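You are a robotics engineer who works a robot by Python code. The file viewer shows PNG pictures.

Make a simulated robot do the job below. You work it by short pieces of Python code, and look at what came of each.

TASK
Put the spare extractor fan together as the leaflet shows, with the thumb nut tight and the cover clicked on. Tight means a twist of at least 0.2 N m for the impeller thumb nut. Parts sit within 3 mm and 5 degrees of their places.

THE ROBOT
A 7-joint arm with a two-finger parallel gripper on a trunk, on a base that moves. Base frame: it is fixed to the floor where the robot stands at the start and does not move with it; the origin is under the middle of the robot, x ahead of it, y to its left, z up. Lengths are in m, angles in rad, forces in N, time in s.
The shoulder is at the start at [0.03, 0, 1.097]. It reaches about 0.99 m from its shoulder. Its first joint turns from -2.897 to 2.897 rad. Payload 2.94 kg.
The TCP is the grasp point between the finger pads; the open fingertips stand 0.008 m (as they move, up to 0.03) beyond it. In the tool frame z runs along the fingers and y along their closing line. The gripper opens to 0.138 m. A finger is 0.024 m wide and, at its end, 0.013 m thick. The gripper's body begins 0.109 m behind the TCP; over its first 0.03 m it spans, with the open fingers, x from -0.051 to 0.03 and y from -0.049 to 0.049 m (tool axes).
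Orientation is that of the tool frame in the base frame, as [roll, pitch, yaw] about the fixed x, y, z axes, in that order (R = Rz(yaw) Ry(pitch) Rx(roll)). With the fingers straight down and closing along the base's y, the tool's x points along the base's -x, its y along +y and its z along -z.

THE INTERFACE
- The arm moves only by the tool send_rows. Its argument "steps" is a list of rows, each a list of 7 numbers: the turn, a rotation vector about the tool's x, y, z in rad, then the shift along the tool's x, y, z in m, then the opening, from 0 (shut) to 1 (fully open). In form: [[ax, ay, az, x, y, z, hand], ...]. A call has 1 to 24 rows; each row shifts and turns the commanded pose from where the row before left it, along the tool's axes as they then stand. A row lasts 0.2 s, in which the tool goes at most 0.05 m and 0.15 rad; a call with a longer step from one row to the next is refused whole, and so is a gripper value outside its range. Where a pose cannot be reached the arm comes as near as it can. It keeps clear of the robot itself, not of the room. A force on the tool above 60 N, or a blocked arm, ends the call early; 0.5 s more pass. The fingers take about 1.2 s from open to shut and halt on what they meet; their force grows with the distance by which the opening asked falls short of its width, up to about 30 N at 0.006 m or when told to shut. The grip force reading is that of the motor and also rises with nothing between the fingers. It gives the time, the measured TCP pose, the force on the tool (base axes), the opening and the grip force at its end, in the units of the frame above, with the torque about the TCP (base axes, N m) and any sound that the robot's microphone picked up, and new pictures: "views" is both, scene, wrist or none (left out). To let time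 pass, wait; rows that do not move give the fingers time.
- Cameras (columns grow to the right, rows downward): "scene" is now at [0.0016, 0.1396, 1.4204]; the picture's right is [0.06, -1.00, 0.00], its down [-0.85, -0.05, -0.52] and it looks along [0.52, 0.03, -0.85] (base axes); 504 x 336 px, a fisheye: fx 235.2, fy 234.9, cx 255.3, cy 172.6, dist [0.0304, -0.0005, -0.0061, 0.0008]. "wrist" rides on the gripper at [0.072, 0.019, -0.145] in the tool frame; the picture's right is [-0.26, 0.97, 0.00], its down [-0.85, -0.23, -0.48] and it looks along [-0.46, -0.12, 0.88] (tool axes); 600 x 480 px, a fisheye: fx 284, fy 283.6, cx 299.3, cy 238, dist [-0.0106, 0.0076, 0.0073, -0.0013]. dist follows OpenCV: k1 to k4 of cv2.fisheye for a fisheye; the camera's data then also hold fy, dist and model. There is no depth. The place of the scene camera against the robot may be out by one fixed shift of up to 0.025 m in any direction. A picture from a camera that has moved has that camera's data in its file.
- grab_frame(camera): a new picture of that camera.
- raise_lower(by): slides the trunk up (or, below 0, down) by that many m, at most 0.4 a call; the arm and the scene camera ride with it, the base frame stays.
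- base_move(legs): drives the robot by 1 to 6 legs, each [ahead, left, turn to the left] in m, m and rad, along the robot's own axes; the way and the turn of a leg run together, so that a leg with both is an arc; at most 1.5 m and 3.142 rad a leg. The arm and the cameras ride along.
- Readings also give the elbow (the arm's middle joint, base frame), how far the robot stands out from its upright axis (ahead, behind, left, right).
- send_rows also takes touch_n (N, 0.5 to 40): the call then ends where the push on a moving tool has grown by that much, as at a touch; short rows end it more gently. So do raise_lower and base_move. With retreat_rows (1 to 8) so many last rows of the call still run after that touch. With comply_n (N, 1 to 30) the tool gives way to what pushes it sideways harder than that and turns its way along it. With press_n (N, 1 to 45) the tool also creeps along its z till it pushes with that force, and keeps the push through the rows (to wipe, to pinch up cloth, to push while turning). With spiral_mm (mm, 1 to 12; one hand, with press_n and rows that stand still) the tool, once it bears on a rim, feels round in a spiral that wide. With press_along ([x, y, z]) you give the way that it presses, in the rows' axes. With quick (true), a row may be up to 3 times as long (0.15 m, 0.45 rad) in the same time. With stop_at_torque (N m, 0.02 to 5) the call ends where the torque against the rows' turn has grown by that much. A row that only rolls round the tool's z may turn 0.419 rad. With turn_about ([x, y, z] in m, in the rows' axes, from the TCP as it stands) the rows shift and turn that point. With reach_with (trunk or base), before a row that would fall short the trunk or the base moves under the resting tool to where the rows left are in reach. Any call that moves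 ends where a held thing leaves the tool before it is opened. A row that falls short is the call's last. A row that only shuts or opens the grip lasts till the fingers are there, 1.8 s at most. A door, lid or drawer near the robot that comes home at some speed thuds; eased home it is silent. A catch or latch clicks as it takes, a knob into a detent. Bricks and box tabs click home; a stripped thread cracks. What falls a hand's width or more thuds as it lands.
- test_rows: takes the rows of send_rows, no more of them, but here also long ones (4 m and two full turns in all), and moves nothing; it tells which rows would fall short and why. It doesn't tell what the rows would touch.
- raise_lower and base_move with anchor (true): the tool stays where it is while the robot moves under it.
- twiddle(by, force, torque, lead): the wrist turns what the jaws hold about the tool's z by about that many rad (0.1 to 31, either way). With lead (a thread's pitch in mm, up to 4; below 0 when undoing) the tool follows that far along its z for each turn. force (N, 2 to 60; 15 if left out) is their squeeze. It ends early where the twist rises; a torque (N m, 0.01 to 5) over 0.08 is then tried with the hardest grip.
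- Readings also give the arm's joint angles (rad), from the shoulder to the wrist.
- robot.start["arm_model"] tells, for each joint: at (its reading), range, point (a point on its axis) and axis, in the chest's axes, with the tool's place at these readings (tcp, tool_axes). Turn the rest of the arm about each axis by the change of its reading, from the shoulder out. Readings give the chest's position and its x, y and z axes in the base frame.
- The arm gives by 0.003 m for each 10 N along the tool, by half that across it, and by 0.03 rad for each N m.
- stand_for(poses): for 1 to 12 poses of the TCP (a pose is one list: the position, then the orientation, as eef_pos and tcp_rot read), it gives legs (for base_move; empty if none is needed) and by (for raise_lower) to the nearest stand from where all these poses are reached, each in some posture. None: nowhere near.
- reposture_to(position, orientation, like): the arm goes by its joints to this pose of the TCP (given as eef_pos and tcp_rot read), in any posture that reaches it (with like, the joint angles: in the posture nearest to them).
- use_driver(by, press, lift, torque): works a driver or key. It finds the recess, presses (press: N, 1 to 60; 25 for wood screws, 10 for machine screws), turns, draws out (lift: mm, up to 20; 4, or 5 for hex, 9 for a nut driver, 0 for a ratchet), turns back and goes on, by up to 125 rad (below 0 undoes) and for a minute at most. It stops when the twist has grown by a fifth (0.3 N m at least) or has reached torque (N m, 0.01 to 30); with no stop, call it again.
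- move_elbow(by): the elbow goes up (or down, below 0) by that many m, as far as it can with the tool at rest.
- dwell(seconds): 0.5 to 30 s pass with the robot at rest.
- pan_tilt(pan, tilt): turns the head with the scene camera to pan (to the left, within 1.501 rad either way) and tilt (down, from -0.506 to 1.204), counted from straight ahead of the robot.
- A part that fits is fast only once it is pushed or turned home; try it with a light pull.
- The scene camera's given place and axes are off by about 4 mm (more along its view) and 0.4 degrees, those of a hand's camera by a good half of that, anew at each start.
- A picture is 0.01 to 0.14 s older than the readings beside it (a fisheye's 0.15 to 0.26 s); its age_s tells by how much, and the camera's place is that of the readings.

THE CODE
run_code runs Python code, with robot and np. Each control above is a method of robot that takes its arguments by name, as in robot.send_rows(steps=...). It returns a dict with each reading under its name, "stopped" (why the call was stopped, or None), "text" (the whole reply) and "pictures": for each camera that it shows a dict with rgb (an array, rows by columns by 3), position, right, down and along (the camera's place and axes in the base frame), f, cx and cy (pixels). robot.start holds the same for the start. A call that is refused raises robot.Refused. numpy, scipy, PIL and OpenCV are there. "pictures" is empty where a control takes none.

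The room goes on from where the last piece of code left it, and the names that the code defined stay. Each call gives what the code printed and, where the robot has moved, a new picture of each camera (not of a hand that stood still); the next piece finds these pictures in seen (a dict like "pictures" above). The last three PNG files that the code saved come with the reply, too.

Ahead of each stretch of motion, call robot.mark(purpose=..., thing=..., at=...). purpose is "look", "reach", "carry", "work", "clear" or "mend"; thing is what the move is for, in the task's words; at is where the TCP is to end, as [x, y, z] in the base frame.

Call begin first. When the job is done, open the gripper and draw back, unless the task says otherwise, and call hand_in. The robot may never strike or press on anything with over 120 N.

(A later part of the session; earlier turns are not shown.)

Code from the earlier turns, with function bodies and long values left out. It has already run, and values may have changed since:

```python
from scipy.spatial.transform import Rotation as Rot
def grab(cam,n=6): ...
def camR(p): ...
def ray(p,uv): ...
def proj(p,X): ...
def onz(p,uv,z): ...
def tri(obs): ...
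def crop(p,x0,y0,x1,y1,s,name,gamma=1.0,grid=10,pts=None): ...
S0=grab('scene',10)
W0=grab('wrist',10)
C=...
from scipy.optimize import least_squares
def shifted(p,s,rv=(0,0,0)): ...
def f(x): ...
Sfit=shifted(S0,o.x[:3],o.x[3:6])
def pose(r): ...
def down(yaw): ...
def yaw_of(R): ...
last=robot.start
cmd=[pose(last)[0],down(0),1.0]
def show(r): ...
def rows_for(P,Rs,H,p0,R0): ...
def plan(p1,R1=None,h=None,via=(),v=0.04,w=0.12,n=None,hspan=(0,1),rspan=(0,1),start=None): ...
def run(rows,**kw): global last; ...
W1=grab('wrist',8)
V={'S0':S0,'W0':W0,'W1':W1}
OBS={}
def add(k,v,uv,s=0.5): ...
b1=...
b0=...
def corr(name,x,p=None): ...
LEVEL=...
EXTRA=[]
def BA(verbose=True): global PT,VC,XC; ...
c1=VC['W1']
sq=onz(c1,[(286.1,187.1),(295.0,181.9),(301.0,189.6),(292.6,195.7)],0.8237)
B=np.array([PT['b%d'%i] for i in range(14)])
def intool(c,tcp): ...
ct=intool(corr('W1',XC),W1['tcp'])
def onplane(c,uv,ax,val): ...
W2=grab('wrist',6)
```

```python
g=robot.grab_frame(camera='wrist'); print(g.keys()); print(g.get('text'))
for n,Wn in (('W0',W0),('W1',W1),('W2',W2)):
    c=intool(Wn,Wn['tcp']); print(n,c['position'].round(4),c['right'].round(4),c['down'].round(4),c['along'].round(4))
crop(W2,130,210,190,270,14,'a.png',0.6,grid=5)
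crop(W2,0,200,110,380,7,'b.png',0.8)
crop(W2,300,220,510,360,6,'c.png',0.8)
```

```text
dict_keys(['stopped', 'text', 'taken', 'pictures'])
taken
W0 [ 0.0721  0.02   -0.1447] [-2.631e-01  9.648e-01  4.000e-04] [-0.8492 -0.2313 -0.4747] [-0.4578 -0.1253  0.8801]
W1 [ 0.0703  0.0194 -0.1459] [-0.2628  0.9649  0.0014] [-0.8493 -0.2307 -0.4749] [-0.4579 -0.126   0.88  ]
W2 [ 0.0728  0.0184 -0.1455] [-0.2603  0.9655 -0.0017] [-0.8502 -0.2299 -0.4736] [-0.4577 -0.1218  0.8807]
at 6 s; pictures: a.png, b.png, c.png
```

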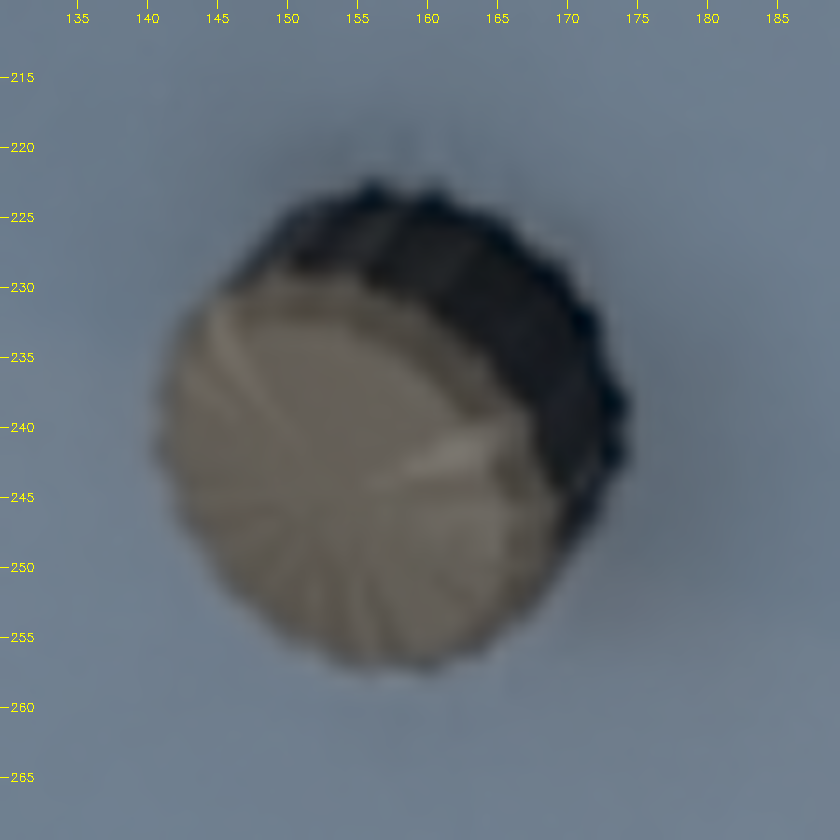

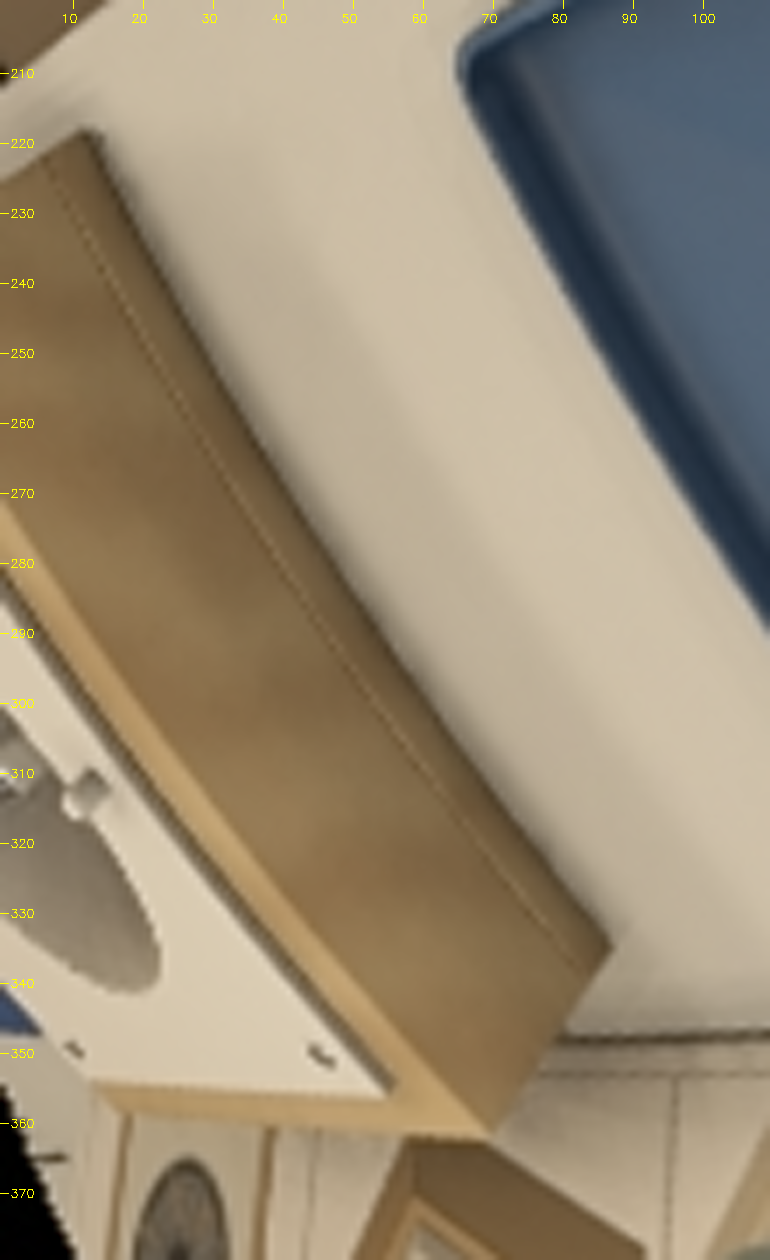

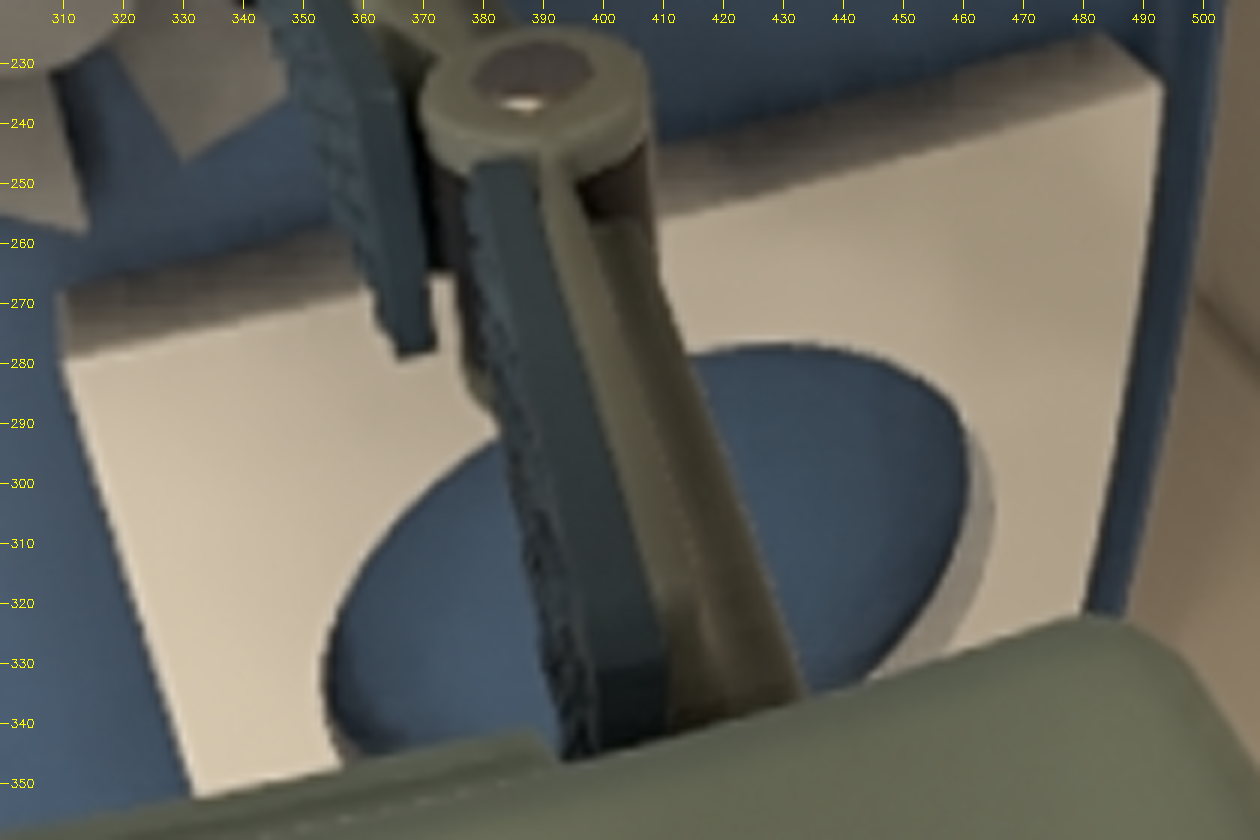

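```python
Mt=np.array([0.072,0.0193,-0.145]); MR=camR(intool(W0,W0['tcp']))
def tcp_of(c):
    R=Rot.from_matrix(camR(c)@MR.T); return c['position']-R.apply(Mt),R
for Wn in (W0,W1,W2): Wn['tcp']=tcp_of(Wn); print(Wn['tcp'][0].round(4),Wn['tcp'][1].as_matrix()[:,2].round(4),np.degrees(yaw_of(Wn['tcp'][1])))
V['W2']=W2
for k,uv in dict(imp=(299.9,210.1),b0=(255.3,153),b1=(294,135.3),b2=(315.2,138.3),b3=(348.3,156.6),b4=(361.6,175.5),b7=(330.5,247),b8=(314.5,258.8),b9=(279.5,251),b11=(257.5,211.8),b12=(235,204.5),b13=(245.2,165.5),nut=(154.6,243.8),cov_nr=(309.8,279.7),cov_nl=(493.3,234),cov_nl_b=(483.8,224.7),wood_fl=(69.3,362.2),pl_fl=(55.3,356.3),s_fl=(45.5,350.5),s_fr=(10.2,349.3),wood_nl_bot=(12.5,217.8)).items(): add(k,'W2',uv)
add('wood_fl_bot','W2',(87,334.7)); add('wood_fl_bot','W1',(103.7,310.3)); add('cov_nr_b','W2',(309.3,268)); add('cov_nr_b','W1',(302.6,239.3))
LEVEL[3].append('wood_fl_bot'); LEVEL.append(['cov_nl_b','cov_nr_b'])
BA()
ct=intool(corr('W2',XC),W2['tcp'])
print(onplane(ct,[(255,205),(336,186)],0,0.012),onplane(ct,[(265.2,234.5)],0,-0.012))
p,R=W2['tcp']; print('hub in tool',R.inv().apply(PT['imp']-p))
```

```text
[ 0.2463 -0.2421  1.0674] [ 1.e-03  6.e-04 -1.e+00] 0.033990505956161404
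[0.4115 0.1483 0.9031] [ 0.002  -0.0015 -1.    ] -0.020319566601042248
[0.4127 0.1422 0.8471] [-6.0e-04 -2.2e-03 -1.0e+00] 0.0765222801056075
cost 54.39744661120685 wrist [-0.0001  0.0001 -0.0002 -0.0028  0.0006  0.0005] scene [-0.003  -0.0076 -0.0095  0.0023  0.0028 -0.0088]
pl_nl [ 0.3445 -0.191   0.853 ] {'S0': [-0.0, -0.1], 'W0': [0.1, 0.4], 'W1': [-0.2, -0.2]}
pl_nr [ 0.344  -0.341   0.8531] {'S0': [-0.1, -0.2], 'W0': [-0.0, -0.1]}
pl_fl [ 0.4945 -0.1914  0.8531] {'S0': [0.2, -0.0], 'W0': [-0.0, -0.1], 'W1': [0.3, 0.0], 'W2': [-0.2, 0.0]}
pl_fr [ 0.4938 -0.3415  0.8531] {'S0': [-0.2, 0.2], 'W0': [-0.1, -0.0], 'W1': [0.1, -0.0]}
s_nl [ 0.3556 -0.2027  0.8533] {'S0': [0.1, 0.1], 'W0': [-0.0, 0.2], 'W1': [0.1, -0.2]}
s_nr [ 0.3552 -0.3305  0.8533] {'S0': [0.0, 0.1], 'W0': [0.0, 0.0]}
s_fl [ 0.4836 -0.203   0.8532] {'S0': [0.2, 0.1], 'W0': [0.1, 0.3], 'W1': [0.1, 0.1], 'W2': [-0.1, -0.2]}
s_fr [ 0.4835 -0.3305  0.8532] {'S0': [-0.1, 0.1], 'W0': [0.0, 0.1], 'W1': [-0.1, -0.0], 'W2': [-0.0, -0.0]}
imp [0.4094 0.1438 0.8233] {'S0': [0.1, 0.2], 'W0': [0.0, -0.1], 'W1': [-0.1, 0.0], 'W2': [0.1, 0.0]}
cov_nl [0.469  0.2918 0.8195] {'S0': [0.3, -0.8], 'W0': [0.4, -0.1], 'W1': [-0.1, 0.1], 'W2': [0.0, -0.1]}
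cov_fl [0.6234 0.2914 0.8196] {'S0': [0.5, -0.2], 'W0': [-0.3, 0.5], 'W1': [0.2, -0.4]}
wood_nl_bot [ 0.3302 -0.1766  0.7987] {'S0': [-0.1, 0.1], 'W0': [-0.1, 0.1], 'W1': [0.2, -0.3], 'W2': [-0.2, 0.2]}
wood_nr_bot [ 0.3298 -0.3566  0.7988] {'S0': [-0.1, -0.2], 'W0': [-0.0, -0.1]}
wood_nl [ 0.3304 -0.1768  0.8491] {'S0': [0.1, -0.0], 'W0': [0.0, 0.1], 'W1': [0.0, -0.1]}
wood_nr [ 0.3293 -0.3551  0.8491] {'S0': [0.4, 0.1], 'W0': [0.1, 0.0]}
cov_nr [0.4675 0.1358 0.8196] {'W1': [-0.1, 0.2], 'S0': [-0.7, 0.2], 'W2': [0.0, -0.1]}
cov_fr [0.6229 0.1342 0.8196] {'W1': [-0.0, 0.1], 'S0': [-0.3, 0.3]}
tip [ 0.4191 -0.2662  0.8589] {'W1': [0.0, 0.1], 'W0': [-0.0, -0.3], 'S0': [0.1, -0.2]}
wood_fl [ 0.509  -0.1771  0.8491] {'W1': [-0.1, -0.2], 'W0': [0.1, 0.6], 'W2': [0.1, -0.1]}
nut [0.4083 0.0253 0.815 ] {'W1': [-0.2, 0.1], 'S0': [-0.2, -0.1], 'W2': [0.1, -0.1]}
cov_nl_b [0.4697 0.2933 0.802 ] {'W1': [-0.1, -0.3], 'W0': [-1.0, 0.0], 'W2': [0.2, 0.2]}
b0 [0.3677 0.1253 0.8116] {'W0': [0.1, 0.1], 'W1': [-0.2, -0.3], 'W2': [0.1, 0.2]}
b1 [0.3645 0.1519 0.8027] {'W0': [0.0, -0.0], 'W1': [-0.0, -0.3], 'W2': [0.0, 0.2]}
b2 [0.3688 0.1649 0.8116] {'W0': [-0.1, 0.1], 'W1': [-0.2, -0.3], 'W2': [0.2, 0.2]}
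b3 [0.3877 0.1836 0.8028] {'W0': [-0.3, -0.9], 'W1': [0.3, 0.2], 'W2': [-0.1, -0.0]}
b4 [0.4003 0.1889 0.8116] {'W0': [-0.3, -0.0], 'W1': [-0.0, 0.0], 'W2': [0.1, -0.0]}
b5 [0.4272 0.1861 0.8027] {'W0': [0.0, -0.3], 'W1': [-0.0, 0.1]}
b6 [0.4389 0.1788 0.8116] {'W0': [0.2, -0.1], 'W1': [-0.0, 0.0]}
b7 [0.4534 0.1564 0.8027] {'W0': [0.0, 0.2], 'W1': [0.0, 0.3], 'W2': [-0.0, -0.3]}
b8 [0.4551 0.1427 0.8116] {'W0': [-0.1, -0.2], 'W1': [0.1, 0.3], 'W2': [-0.1, -0.2]}
b9 [0.4465 0.1173 0.8028] {'W0': [-0.2, 0.1], 'W1': [-0.0, 0.3], 'W2': [0.1, -0.3]}
b10 [0.4369 0.1079 0.8117] {'W0': [-0.3, -0.4], 'W1': [0.1, 0.1]}
b11 [0.4116 0.1018 0.8026] {'W0': [1.1, -0.3], 'W1': [2.9, -1.1], 'W2': [-11.7, 4.2]}
b12 [0.3979 0.1001 0.8115] {'W0': [0.3, -0.1], 'W1': [0.0, -0.1], 'W2': [-0.1, 0.1]}
b13 [0.3751 0.1141 0.8027] {'W0': [0.1, -0.4], 'W1': [-0.1, 0.2], 'W2': [0.0, -0.1]}
wood_fl_bot [ 0.5091 -0.1783  0.7988] {'W2': [-0.0, -0.0], 'W1': [0.0, 0.0]}
cov_nr_b [0.469  0.1357 0.802 ] {'W2': [0.2, 0.0], 'W1': [-0.3, -0.0]}
[[ 0.012      -0.0276728   0.03280241]
 [ 0.012       0.02795155  0.02895441]] [[-0.012      -0.02840481  0.03420778]]
hub in tool [0.00330222 0.00167168 0.02377591]
at 6 s; pictures: none, as the robot has not moved
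```

```python
del OBS['b11']['W2']; BA(False); print(PT['imp'],PT['tip'],PT['nut'])
p1,R1=pose({'eef_pos':[0.4098,0.1483,0.9022],'tcp_rot':[-3.141,0.002,3.141]})
cmd[0]=np.array([0.413,0.147,0.905])+down(0).apply(R1.inv().apply(np.array([0.4102,0.1441,0.8440])-p1)); cmd[1]=down(0)*R1.inv()*down(0)
print(cmd[0])
_plan=plan
def plan(*a,start=None,**k): return _plan(*a,start=(cmd[0],cmd[1]) if start is None else start,**k)
def integ(rows,p,R):
    for w in rows:
        p=p+R.apply(w[3:6]); R=R*Rot.from_rotvec(w[:3])
    return p,R
def run(rows,**kw):
    global last
    r=robot.send_rows(steps=rows,**kw); last=r; cmd[2]=rows[-1][6]
    cmd[0],cmd[1]=integ(rows,cmd[0],cmd[1])
    if r['stopped'] or any(k in kw for k in('press_n','comply_n')): cmd[0],cmd[1]=pose(r)
    show(r); print('   cmd',cmd[0].round(4),'yaw %.1f'%np.degrees(yaw_of(cmd[1])))
    for l in r['text'].split('\n'):
        if l.split(':')[0] not in('clock','eef_pos','tcp_rot','wrist_force','moment','gripper_width','grip_force','joint angles','elbow','trunk travel left (down, up)','robot x, y, heading','stands out','chest position','chest axes','head pan, tilt'): print('   >',l)
    return r
def wgrab(n=6):
    Wn=grab('wrist',n); Wn['tcp']=tcp_of(Wn); print('wgrab tcp',Wn['tcp'][0].round(4),'yaw %.2f'%np.degrees(yaw_of(Wn['tcp'][1])),Wn['tcp'][1].as_matrix()[:,2].round(4)); return Wn
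Z=lambda h:[0,0,0,0,0,0,h]
rows=plan([0.4097,0.1440,0.8432],down(0),0.041/0.138,n=3)+[Z(0.0)]
r=run(rows)
W3=wgrab(); crop(W3,210,130,390,300,7,'a.png',0.7)
```

```text
[0.40939071 0.14386253 0.82352113] [ 0.41918282 -0.26607474  0.85888881] [0.40843671 0.02530871 0.81483904]
[0.41328609 0.14283473 0.84679683]
t 7.3 pos [0.4093 0.1436 0.8435] yaw 0.1 z [ 0.001 -0.001 -1.   ] F [0.6, 0.0, 3.0] M [0.0, 0.04, 0.02] w 0.0319 gf 29.9 stop None
   cmd [0.4097 0.144  0.8432] yaw -0.0
   > joints allow a turn about the tool's z of: [3.665, -4.363]
wgrab tcp [0.4101 0.1438 0.8436] yaw -0.08 [ 0.0019 -0.0012 -1.    ]
at 7 s; pictures: scene, wrist, a.png
```

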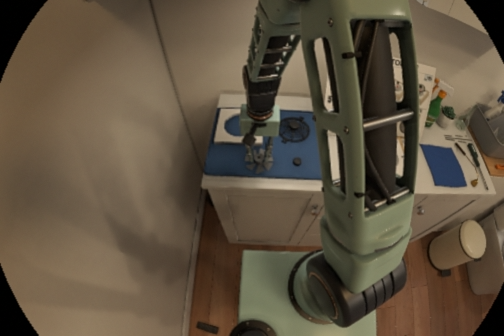

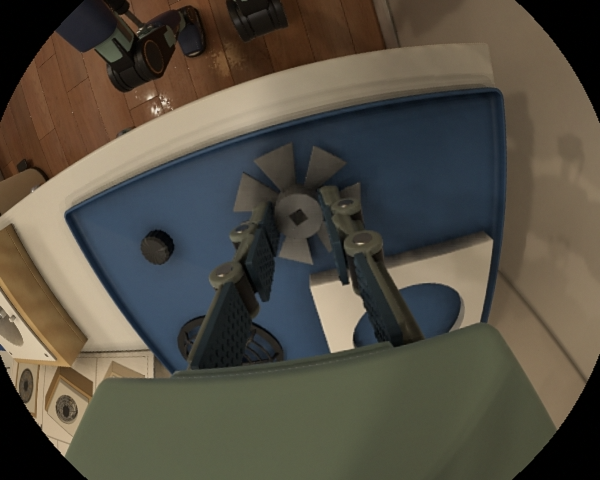

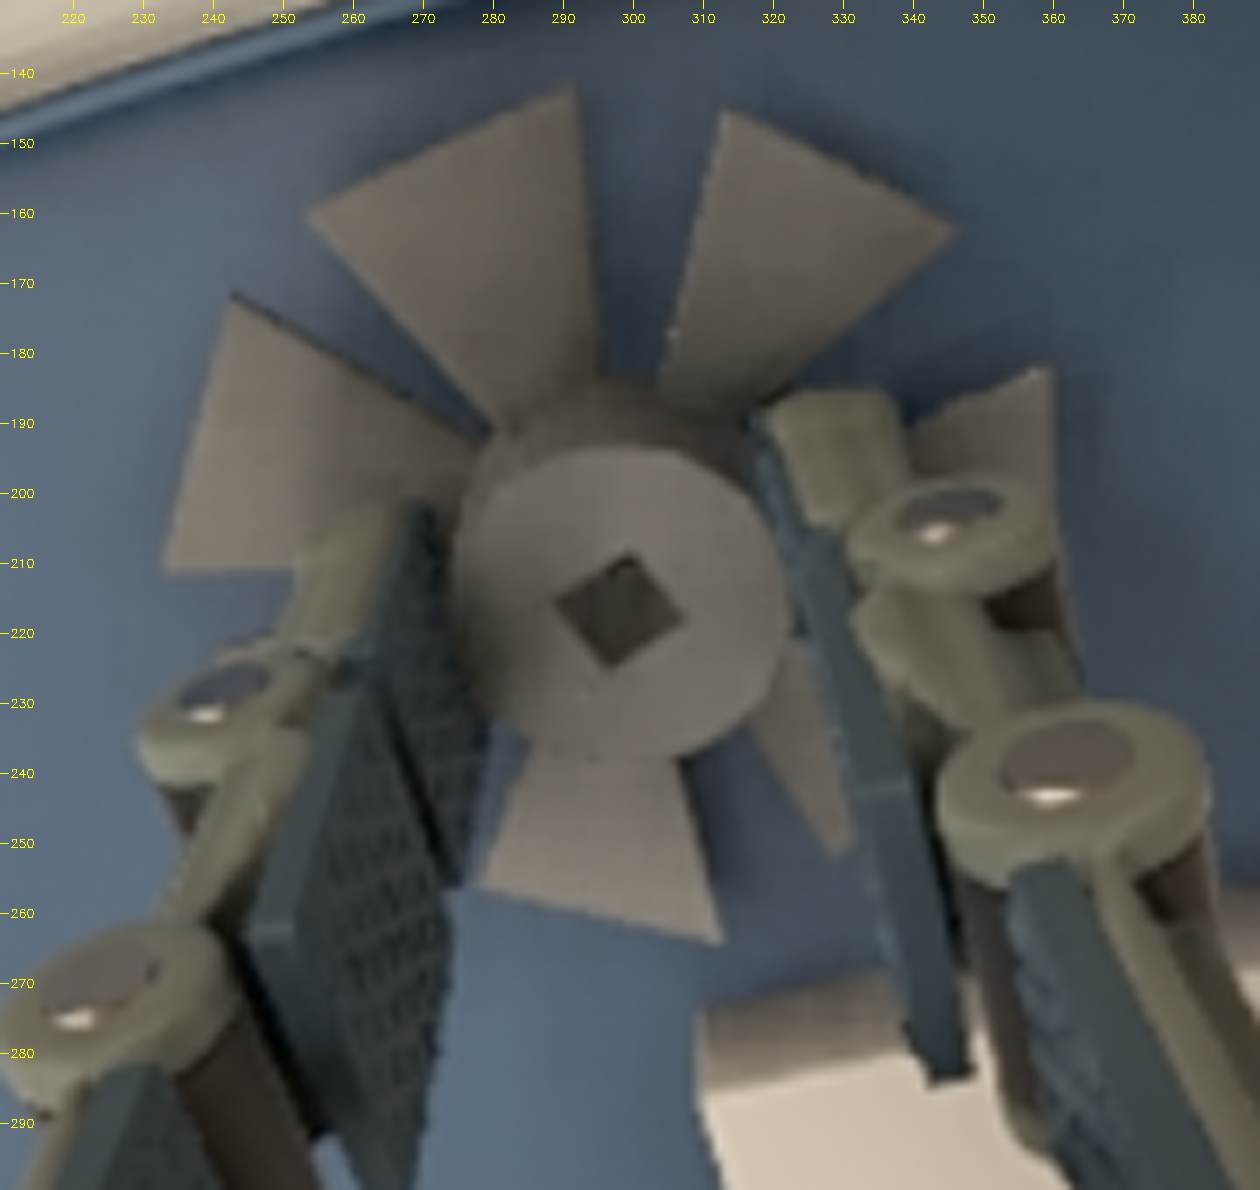

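```python
yaw=np.radians(-19.7)
tp=np.array([0.423,-0.190,0.922])
ct=intool(corr('W2',XC),W2['tcp'])
print(proj(ct,down(yaw).inv().apply(np.array([[0.419,-0.266,0.859],[0.419,-0.266,0.845],[0.419,-0.266,0.823]])-tp)))
robot.mark(purpose='carry',thing='impeller',at=[0.419,-0.266,0.866])
r=run(plan(tp,down(yaw),via=[[0.41,0.144,0.95],[0.415,0.05,0.95]],rspan=(0.15,0.95)))
W4=wgrab(10); crop(W4,120,110,390,340,5,'a.png',0.8)
```

```text
[[223.67952652 241.00263556]
 [227.21202634 233.50538113]
 [232.20087994 223.06950822]]
t 10.2 pos [ 0.423  -0.1892  0.9192] yaw -19.7 z [ 0.003  0.    -1.   ] F [0.5, 0.7, -1.1] M [-0.03, -0.01, 0.01] w 0.0319 gf 30.1 stop None
   cmd [ 0.423 -0.19   0.922] yaw -19.7
   > joints allow a turn about the tool's z of: [4.014, -3.84]
wgrab tcp [ 0.4237 -0.1888  0.9194] yaw -19.62 [ 0.0052  0.001  -1.    ]
at 10 s; pictures: scene, wrist, a.png
```

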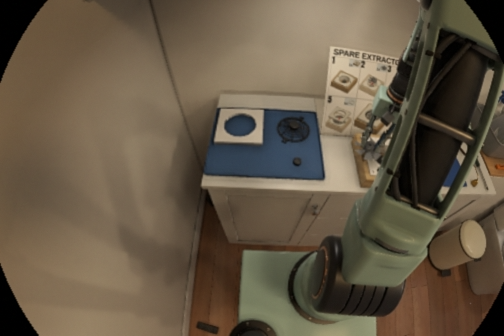

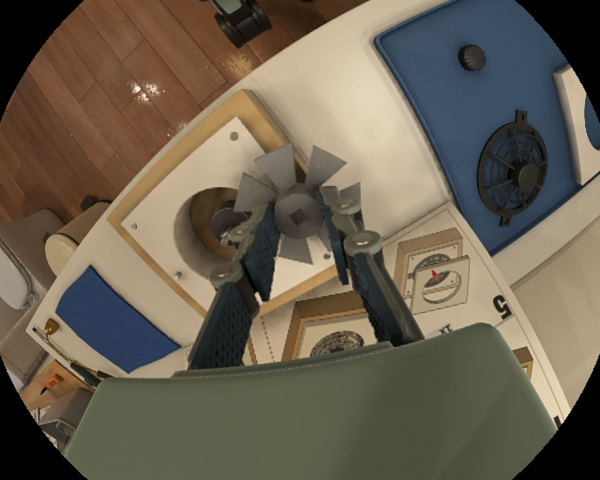

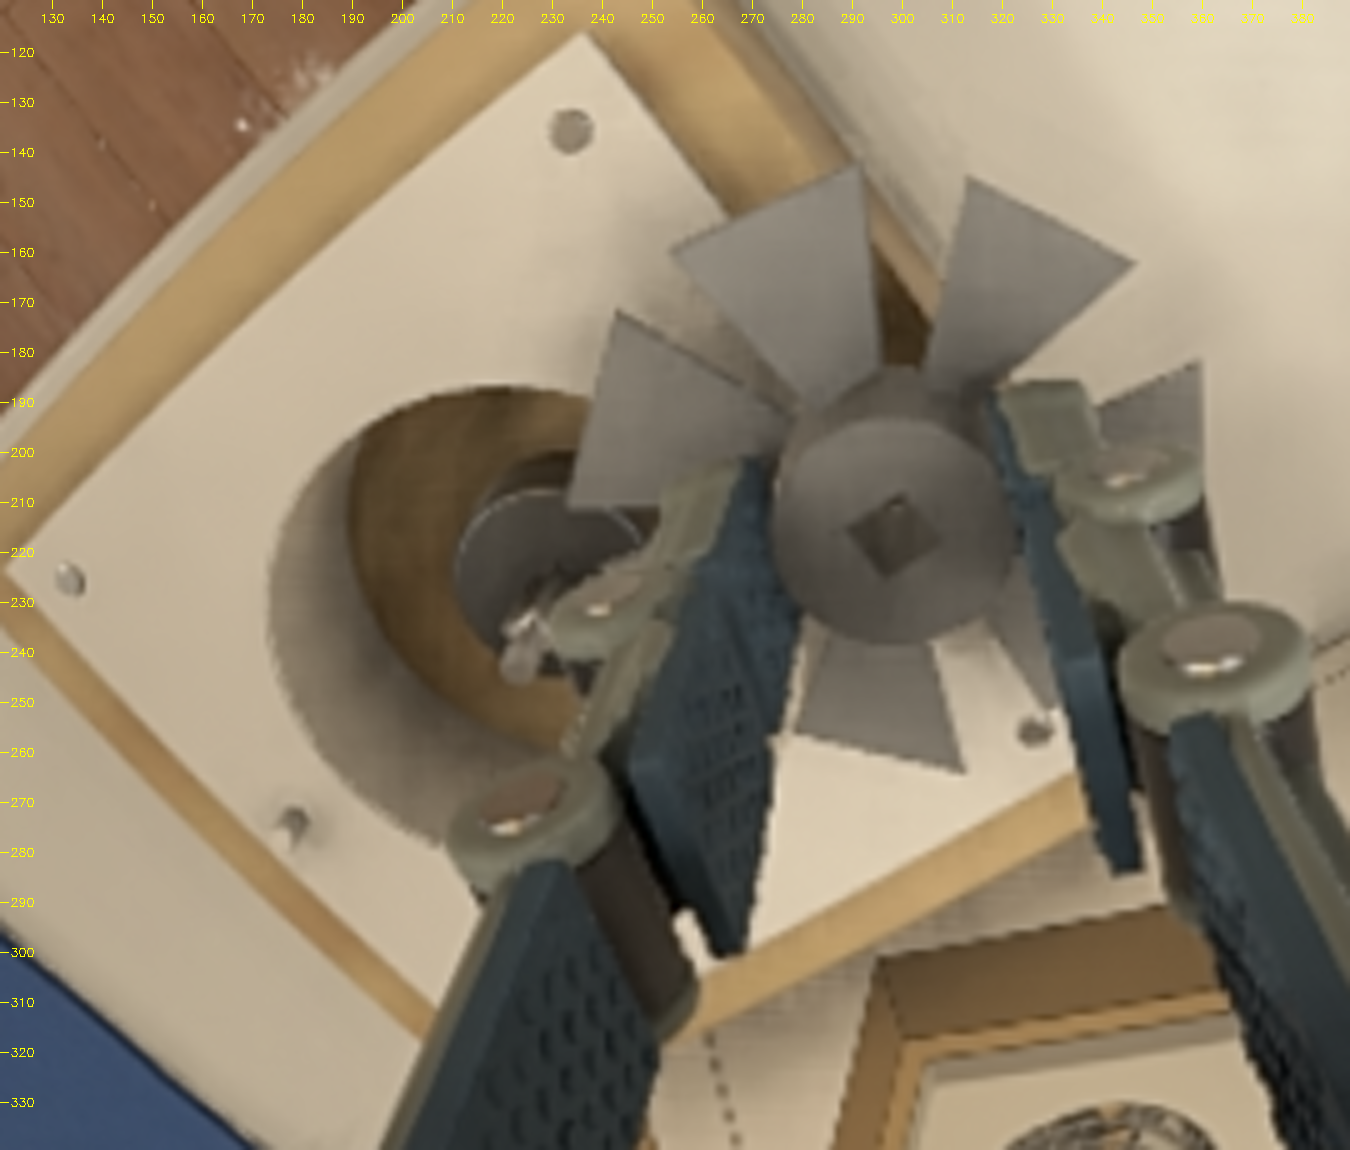

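```python
BA(False)
c4=corr('W4',XC,W4)
cx,cy=PT['tip'][:2]
pts=proj(c4,[[cx+a*0.004,cy+b*0.004,0.845] for a in(-1,1) for b in(-1,1)]+[[cx,cy,0.859]])
crop(W4,208,218,243,253,28,'a.png',0.9,grid=5,pts=pts)
crop(W4,450,35,600,235,6,'b.png',0.55)
crop(W4,380,195,540,345,8,'c.png',1.0)
```

```text
at 10 s; pictures: a.png, b.png, c.png
```

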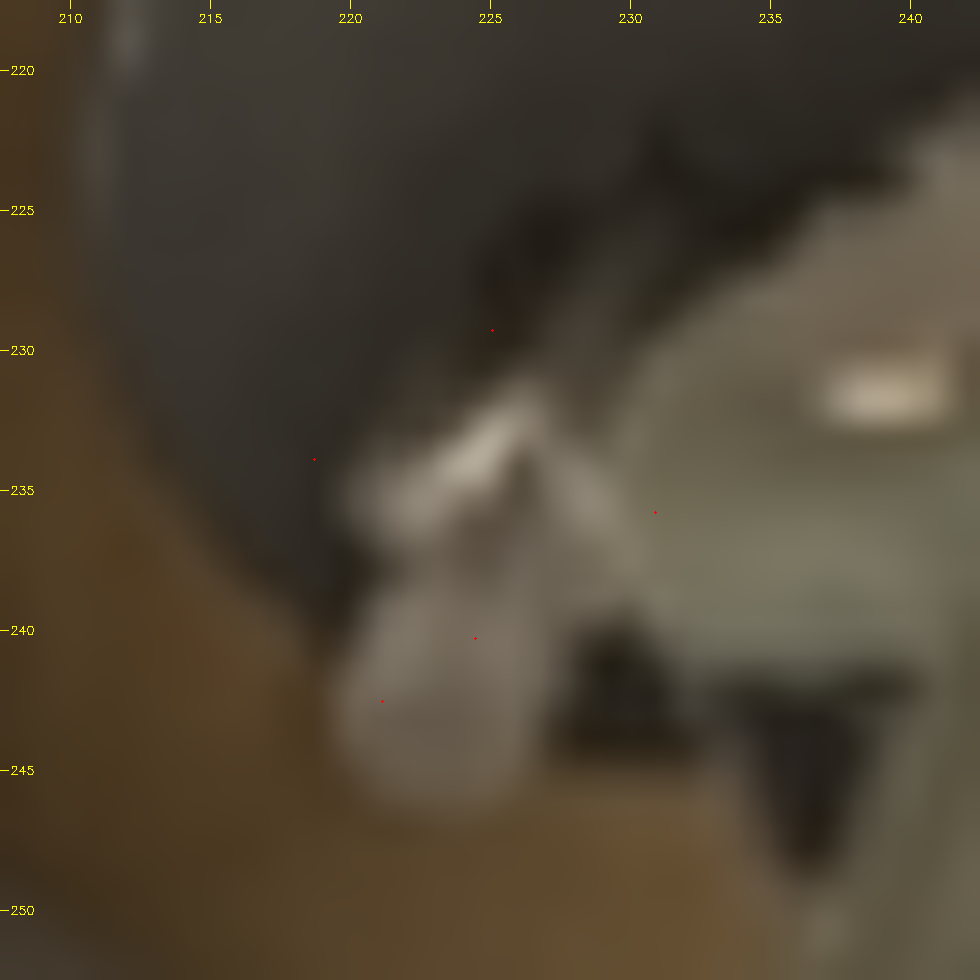

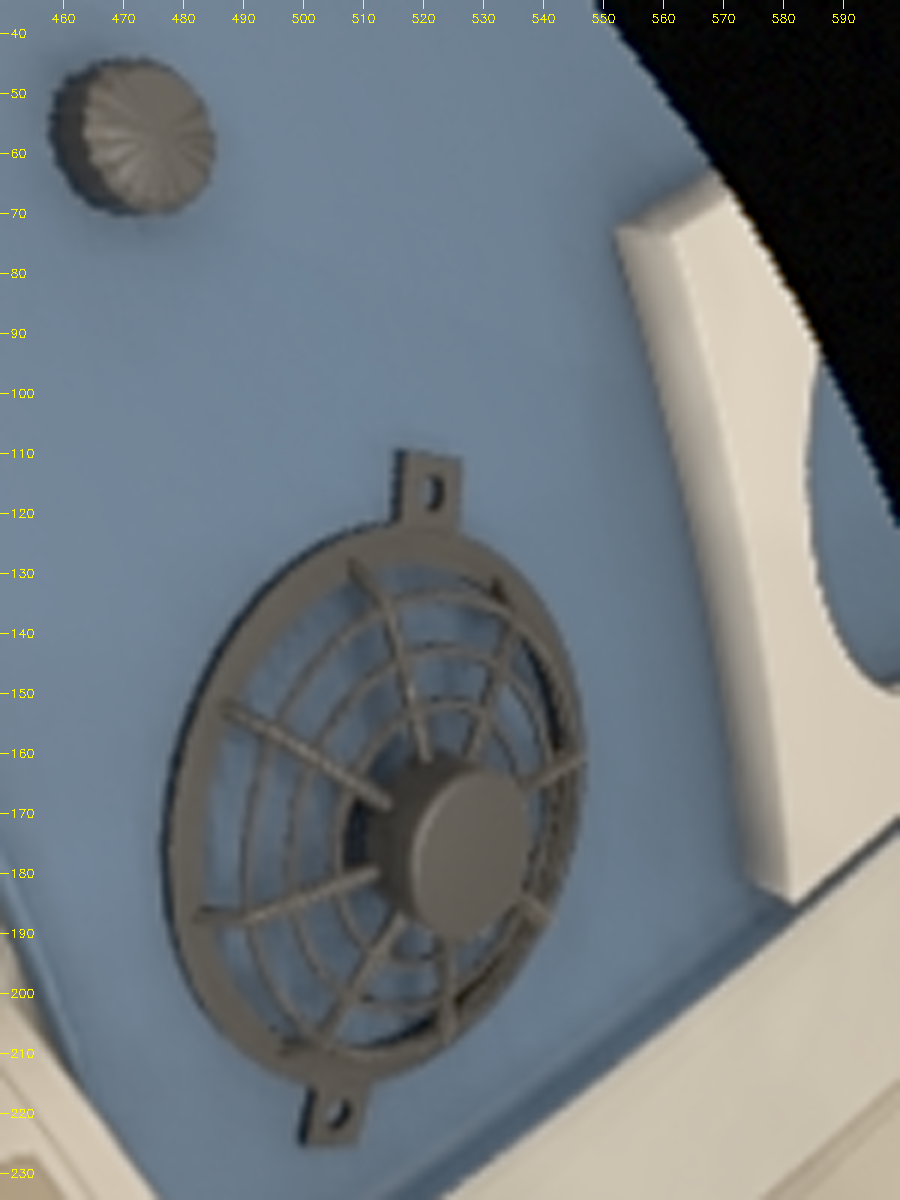

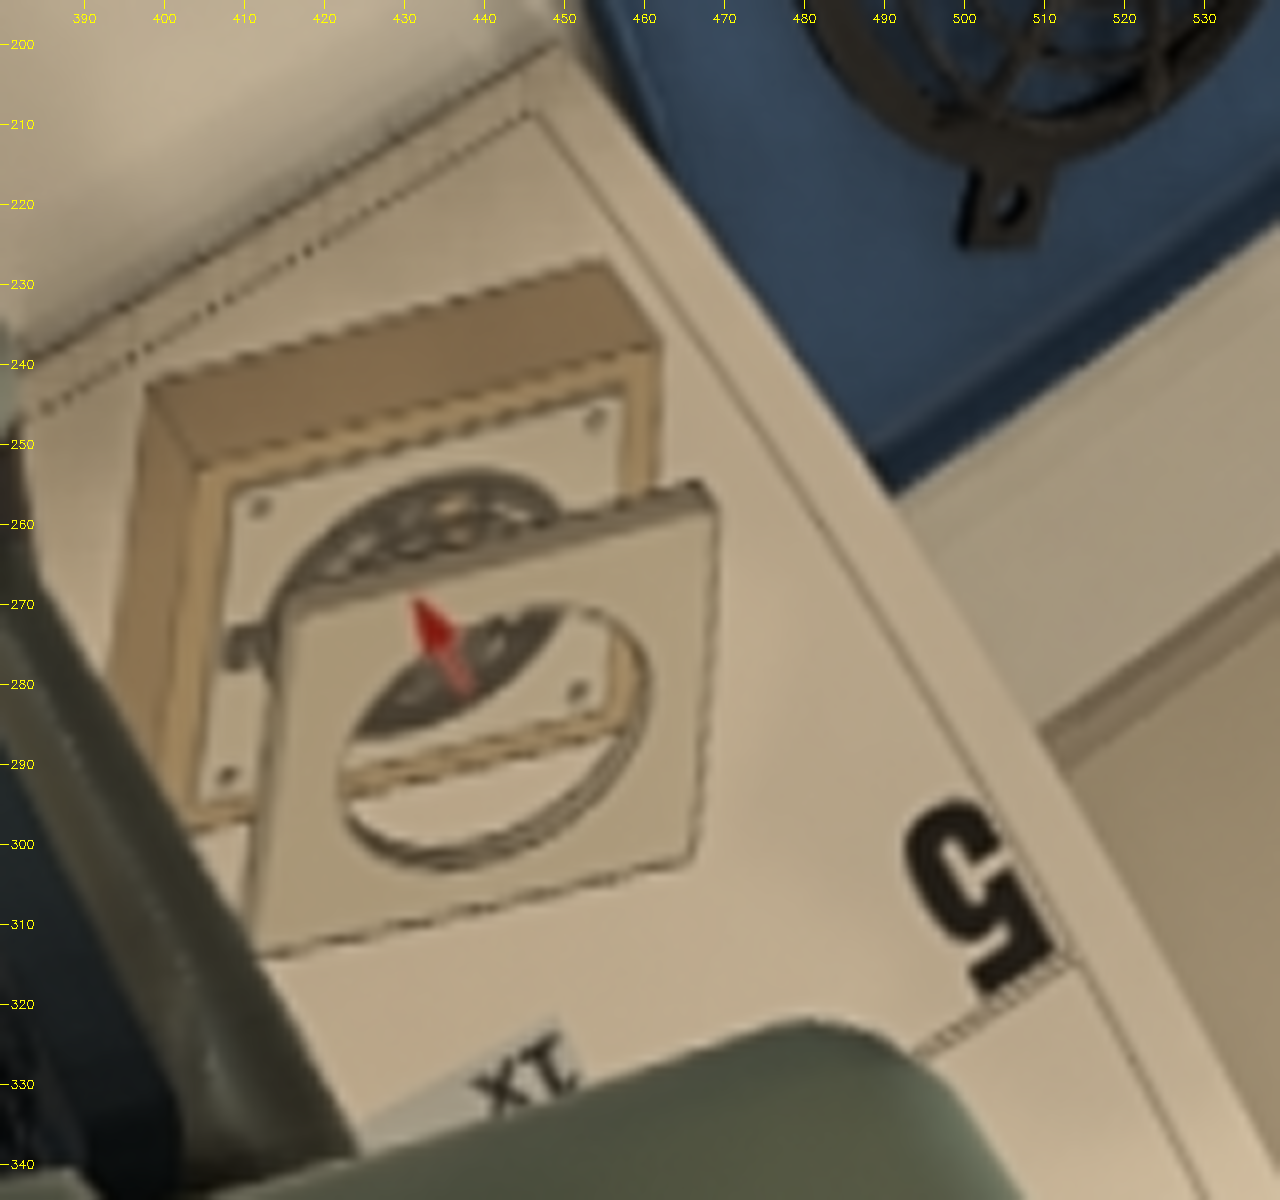

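```python
V['W4']=W4
for k,uv in dict(pl_nl=(236.2,115.5),s_nl=(233.8,135.7),s_nr=(133.4,225.6),pl_nr=(120.7,223.3),s_fl=(326.3,256),tip=(222.9,243.2),nut=(474.5,57.5),cov_nr=(561,74),cov_nr_b=(551.7,72.3),cov_fr=(582,185.3),g_n=(521.4,116.5),g_f=(505.6,220),g_hub=(528,176.5)).items(): add(k,'W4',uv)
for k,uv in dict(g_n=(240.8,276.7),g_f=(228.9,348.3),g_hub=(230.8,330)).items(): add(k,'W1',uv)
add('g_hub','S0',(293.7,124.3),0.8)
LEVEL.append(['g_n','g_f'])
BA()
```

```text
cost 23.375960923723913 wrist [-0.0015 -0.0015 -0.0002 -0.0041  0.0015  0.0001] scene [-0.0018 -0.0096 -0.01    0.0028  0.0024 -0.0078]
pl_nl [ 0.3462 -0.1922  0.8524] {'S0': [-0.1, -0.1], 'W0': [-0.0, 0.4], 'W1': [-0.1, -0.2], 'W4': [0.0, -0.0]}
pl_nr [ 0.3462 -0.3426  0.8524] {'S0': [-0.1, -0.3], 'W0': [-0.1, 0.2], 'W4': [-0.1, -0.2]}
pl_fl [ 0.4961 -0.1925  0.8525] {'S0': [0.2, 0.0], 'W0': [-0.1, -0.2], 'W1': [0.3, 0.0], 'W2': [-0.2, 0.0]}
pl_fr [ 0.4956 -0.3427  0.8525] {'S0': [-0.2, 0.2], 'W0': [-0.1, -0.1], 'W1': [0.1, 0.1]}
s_nl [ 0.3573 -0.2033  0.8528] {'S0': [-0.1, 0.1], 'W0': [0.4, 0.2], 'W1': [0.3, -0.3], 'W4': [-0.3, 0.1]}
s_nr [ 0.357  -0.3319  0.8527] {'S0': [0.1, 0.1], 'W0': [-0.0, 0.1], 'W4': [0.0, -0.1]}
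s_fl [ 0.4853 -0.2039  0.8527] {'S0': [0.1, 0.1], 'W0': [0.2, 0.2], 'W1': [0.2, 0.2], 'W2': [0.0, -0.1], 'W4': [-0.2, -0.1]}
s_fr [ 0.4852 -0.3316  0.8526] {'S0': [-0.2, 0.1], 'W0': [0.1, 0.1], 'W1': [-0.1, 0.1], 'W2': [-0.1, 0.1]}
imp [0.4106 0.1426 0.8236] {'S0': [0.0, 0.1], 'W0': [0.0, -0.1], 'W1': [-0.1, -0.0], 'W2': [0.1, 0.1]}
cov_nl [0.4708 0.2912 0.8185] {'S0': [0.2, -0.8], 'W0': [0.1, -0.2], 'W1': [0.0, 0.2], 'W2': [-0.0, -0.2]}
cov_fl [0.6256 0.2908 0.8186] {'S0': [0.4, -0.3], 'W0': [-0.6, 0.5], 'W1': [0.2, -0.5]}
wood_nl_bot [ 0.3317 -0.1777  0.7984] {'S0': [-0.1, 0.1], 'W0': [-0.1, 0.1], 'W1': [0.3, -0.3], 'W2': [-0.2, 0.2]}
wood_nr_bot [ 0.3314 -0.3578  0.7984] {'S0': [-0.1, -0.1], 'W0': [-0.0, -0.0]}
wood_nl [ 0.332  -0.178   0.8487] {'S0': [0.1, -0.0], 'W0': [-0.0, 0.2], 'W1': [0.0, -0.2]}
wood_nr [ 0.3309 -0.3564  0.8487] {'S0': [0.4, 0.1], 'W0': [0.1, 0.0]}
cov_nr [0.4697 0.1343 0.8183] {'W1': [-0.1, 0.5], 'S0': [-0.6, 0.2], 'W2': [-0.1, -0.0], 'W4': [0.4, -0.4]}
cov_fr [0.6248 0.1333 0.8187] {'W1': [0.2, 0.0], 'S0': [-0.3, 0.3], 'W4': [-0.6, 0.0]}
tip [ 0.421  -0.2675  0.8583] {'W1': [0.1, 0.2], 'W0': [-0.1, -0.3], 'S0': [0.0, -0.2], 'W4': [-0.0, -0.1]}
wood_fl [ 0.5105 -0.1781  0.8487] {'W1': [-0.1, -0.2], 'W0': [0.1, 0.4], 'W2': [0.1, -0.1]}
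nut [0.4106 0.0227 0.8127] {'W1': [-0.2, 0.3], 'S0': [0.2, 0.1], 'W2': [0.3, -0.0], 'W4': [-0.1, -0.2]}
cov_nl_b [0.4703 0.2914 0.803 ] {'W1': [-0.2, -0.3], 'W0': [-1.0, -0.0], 'W2': [0.3, 0.3]}
b0 [0.3689 0.1241 0.8119] {'W0': [0.1, 0.1], 'W1': [-0.1, -0.3], 'W2': [0.1, 0.2]}
b1 [0.3657 0.1506 0.8034] {'W0': [0.1, 0.0], 'W1': [0.0, -0.3], 'W2': [-0.0, 0.2]}
b2 [0.3701 0.1636 0.812 ] {'W0': [-0.2, 0.1], 'W1': [-0.2, -0.4], 'W2': [0.2, 0.2]}
b3 [0.3887 0.1823 0.8035] {'W0': [-0.3, -0.9], 'W1': [0.3, 0.1], 'W2': [-0.2, 0.0]}
b4 [0.4014 0.1875 0.812 ] {'W0': [-0.4, -0.0], 'W1': [-0.0, 0.0], 'W2': [0.1, -0.0]}
b5 [0.4281 0.1847 0.8034] {'W0': [0.1, -0.3], 'W1': [-0.0, 0.1]}
b6 [0.44   0.1775 0.8119] {'W0': [0.2, -0.1], 'W1': [-0.0, 0.1]}
b7 [0.4542 0.1552 0.8034] {'W0': [0.1, 0.1], 'W1': [0.0, 0.3], 'W2': [-0.0, -0.2]}
b8 [0.4562 0.1415 0.812 ] {'W0': [-0.1, -0.3], 'W1': [0.1, 0.2], 'W2': [-0.1, -0.1]}
b9 [0.4473 0.1162 0.8035] {'W0': [-0.0, 0.1], 'W1': [-0.0, 0.3], 'W2': [0.0, -0.2]}
b10 [0.438  0.1068 0.812 ] {'W0': [-0.3, -0.4], 'W1': [0.1, 0.1]}
b11 [0.4128 0.0977 0.8034] {'W0': [0.2, 0.1], 'W1': [-0.0, -0.0]}
b12 [0.3991 0.099  0.8119] {'W0': [0.4, -0.1], 'W1': [0.1, -0.1], 'W2': [-0.1, 0.1]}
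b13 [0.3763 0.113  0.8034] {'W0': [0.2, -0.4], 'W1': [-0.0, 0.2], 'W2': [-0.0, -0.1]}
wood_fl_bot [ 0.5105 -0.179   0.7984] {'W2': [-0.0, -0.0], 'W1': [0.0, 0.0]}
cov_nr_b [0.4693 0.1346 0.803 ] {'W2': [0.1, -0.1], 'W1': [-0.3, -0.3], 'W4': [0.4, 0.5]}
g_n [0.4949 0.0596 0.8047] {'W4': [0.1, 0.3], 'W1': [-0.0, -0.4]}
g_f [ 0.6049 -0.0044  0.8046] {'W4': [0.2, 0.1], 'W1': [-0.1, -0.1]}
g_hub [0.5497 0.0283 0.8273] {'W4': [-0.1, -0.1], 'W1': [0.0, 0.1], 'S0': [0.0, -0.2]}
at 10 s; pictures: none, as the robot has not moved
```

```python
ct=intool(corr('W2',XC),W2['tcp'])
crop(W4,270,188,325,245,18,'a.png',0.7,grid=5)
print('cam',ct['position'])
for nm,uv,z in (('hole',[(288.6,215.6),(299.9,208.2),(307.4,218),(296.8,225.4)],0.0200),('hi',[(253.3,160),(312.9,144.7),(359.6,181.5),(312.7,264.5),(233,211.3)],0.0319),('lo',[(291.8,141.8),(346.6,162.3),(278,256.5),(243,171.3)],0.0408)):
    q=onplane(ct,uv,2,z); print(nm,q.round(4),q.mean(0).round(4))
    if nm=='hole':
        for i in range(4):
            d=q[(i+1)%4]-q[i]; d=down(0).apply(d); print(np.linalg.norm(d).round(4),(np.degrees(np.arctan2(d[1],d[0]))+45)%90-45)
    else:
        o=least_squares(lambda x:np.linalg.norm(q[:,:2]-x[:2],axis=1)-x[2],[0,0,0.045]); print(o.x,o.fun)
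P4=np.array([PT[k] for k in('pl_nl','pl_nr','pl_fr','pl_fl')]); S4=np.array([PT[k] for k in('s_nl','s_nr','s_fr','s_fl')])
print(P4.mean(0),S4.mean(0),PT['tip'])
for Q in (P4,S4): print([round((np.degrees(np.arctan2(*(Q[(i+1)%4]-Q[i])[[1,0]]))+45)%90-45,2) for i in range(4)])
print('W4 pose corr',VC['W4']['position']-corr('W4',XC)['position'])
```

```text
cam [ 0.07049307  0.01779873 -0.14523389]
hole [[ 0.0023 -0.0073  0.02  ]
 [ 0.0053  0.0009  0.02  ]
 [-0.0025  0.0038  0.02  ]
 [-0.0058 -0.0041  0.02  ]] [-0.0002 -0.0017  0.02  ]
0.0088 19.996866094327117
0.0083 20.04402366869931
0.0086 22.439301464494363
0.0087 21.524914840327284
hi [[ 0.0409 -0.02    0.0319]
 [ 0.0401  0.0188  0.0319]
 [ 0.009   0.0427  0.0319]
 [-0.0456 -0.0029  0.0319]
 [ 0.0109 -0.0451  0.0319]] [ 0.011  -0.0013  0.0319]
[-0.00038867 -0.0014584   0.04520461] [ 3.99583612e-05  9.18406108e-05 -1.13019816e-04  7.23094788e-05
 -9.10883822e-05]
lo [[ 0.0441  0.0061  0.0408]
 [ 0.0214  0.0379  0.0408]
 [-0.0372 -0.028   0.0408]
 [ 0.0339 -0.0312  0.0408]] [ 0.0155 -0.0038  0.0408]
[-0.00040392 -0.00176692  0.04520701] [-4.67095741e-05  2.57682077e-05 -1.12478822e-05  3.21892486e-05]
[ 0.4210446  -0.26751421  0.85243275] [ 0.42119899 -0.2676878   0.85273233] [ 0.42101628 -0.26746713  0.85826699]
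[np.float64(0.0), np.float64(-0.05), np.float64(-0.2), np.float64(-0.12)]
[np.float64(-0.14), np.float64(0.1), np.float64(-0.05), np.float64(-0.27)]
W4 pose corr [-0.00020665 -0.00010873  0.00016192]
at 10 s; pictures: a.png
```

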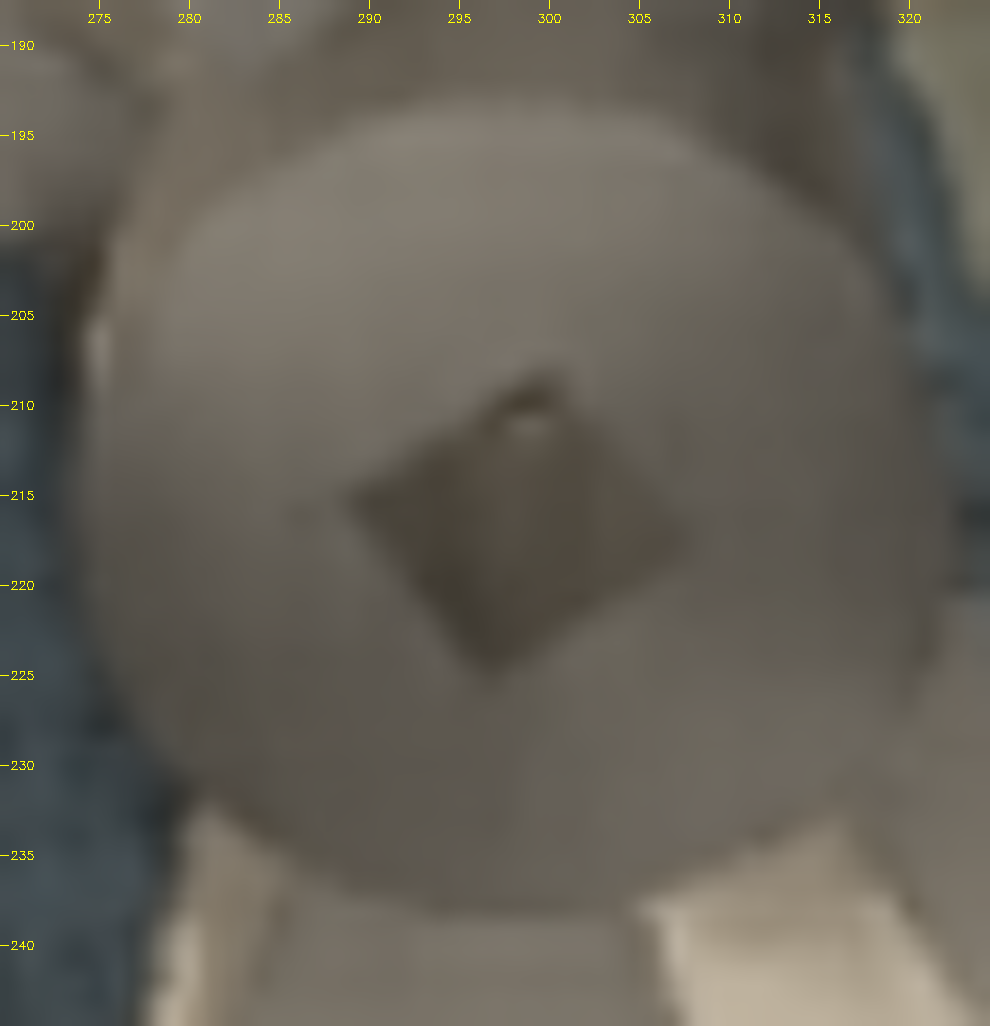

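```python
def e_hub(x,P,cams):
    c=intool(corr('W2',x),W2['tcp'])
    return [onplane(c,[(298.15,216.8)],2,0.0200)[0,1]/0.0003]
EXTRA.append(e_hub); BA(False); print(XC.round(4))
ct=intool(corr('W2',XC),W2['tcp'])
hub=onplane(ct,[(298.15,216.8)],2,0.0200)[0]; print(hub)
P4=np.array([PT[k] for k in('pl_nl','pl_nr','pl_fr','pl_fl')]); S4=np.array([PT[k] for k in('s_nl','s_nr','s_fr','s_fl')])
AX=(P4.mean(0)+S4.mean(0)+PT['tip'])[:2]/3; print(P4.mean(0),S4.mean(0),PT['tip'],AX)
yaw=np.radians(-20.4)
tp=np.r_[AX-down(yaw).apply(hub)[:2],0.9045]; print(tp)
r=run(plan(tp,down(yaw),via=[[tp[0],tp[1],0.922]],v=0.025)+[Z(0)])
W5=wgrab(8)
c5=corr('W5',XC,W5)
crop(W5,170,90,430,340,5,'a.png',0.8,pts=proj(c5,np.r_[P4,S4,[PT['tip']]]))
```

```text
[-0.0014  0.0001 -0.     -0.0041  0.0013 -0.0007 -0.0018 -0.0082 -0.0101
  0.0029  0.0024 -0.0071]
[ 1.48582742e-05 -4.63812300e-05  2.00000000e-02]
[ 0.42141057 -0.26596723  0.85215597] [ 0.4215643  -0.26614435  0.85245102] [ 0.4213833  -0.26591378  0.85799297] [ 0.42145272 -0.26600845]
[ 0.42148282 -0.26597016  0.9045    ]
t 11.8 pos [ 0.4223 -0.2644  0.904 ] yaw -20.1 z [ 0.003 -0.005 -1.   ] F [-0.8, -0.9, -0.1] M [-0.02, -0.02, 0.0] w 0.0319 gf 30.1 stop None
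   cmd [ 0.4215 -0.266   0.9045] yaw -20.4
   > joints allow a turn about the tool's z of: [4.014, -3.665]
wgrab tcp [ 0.4212 -0.2654  0.9046] yaw -20.23 [ 0.0042 -0.004  -1.    ]
at 12 s; pictures: scene, wrist, a.png
```

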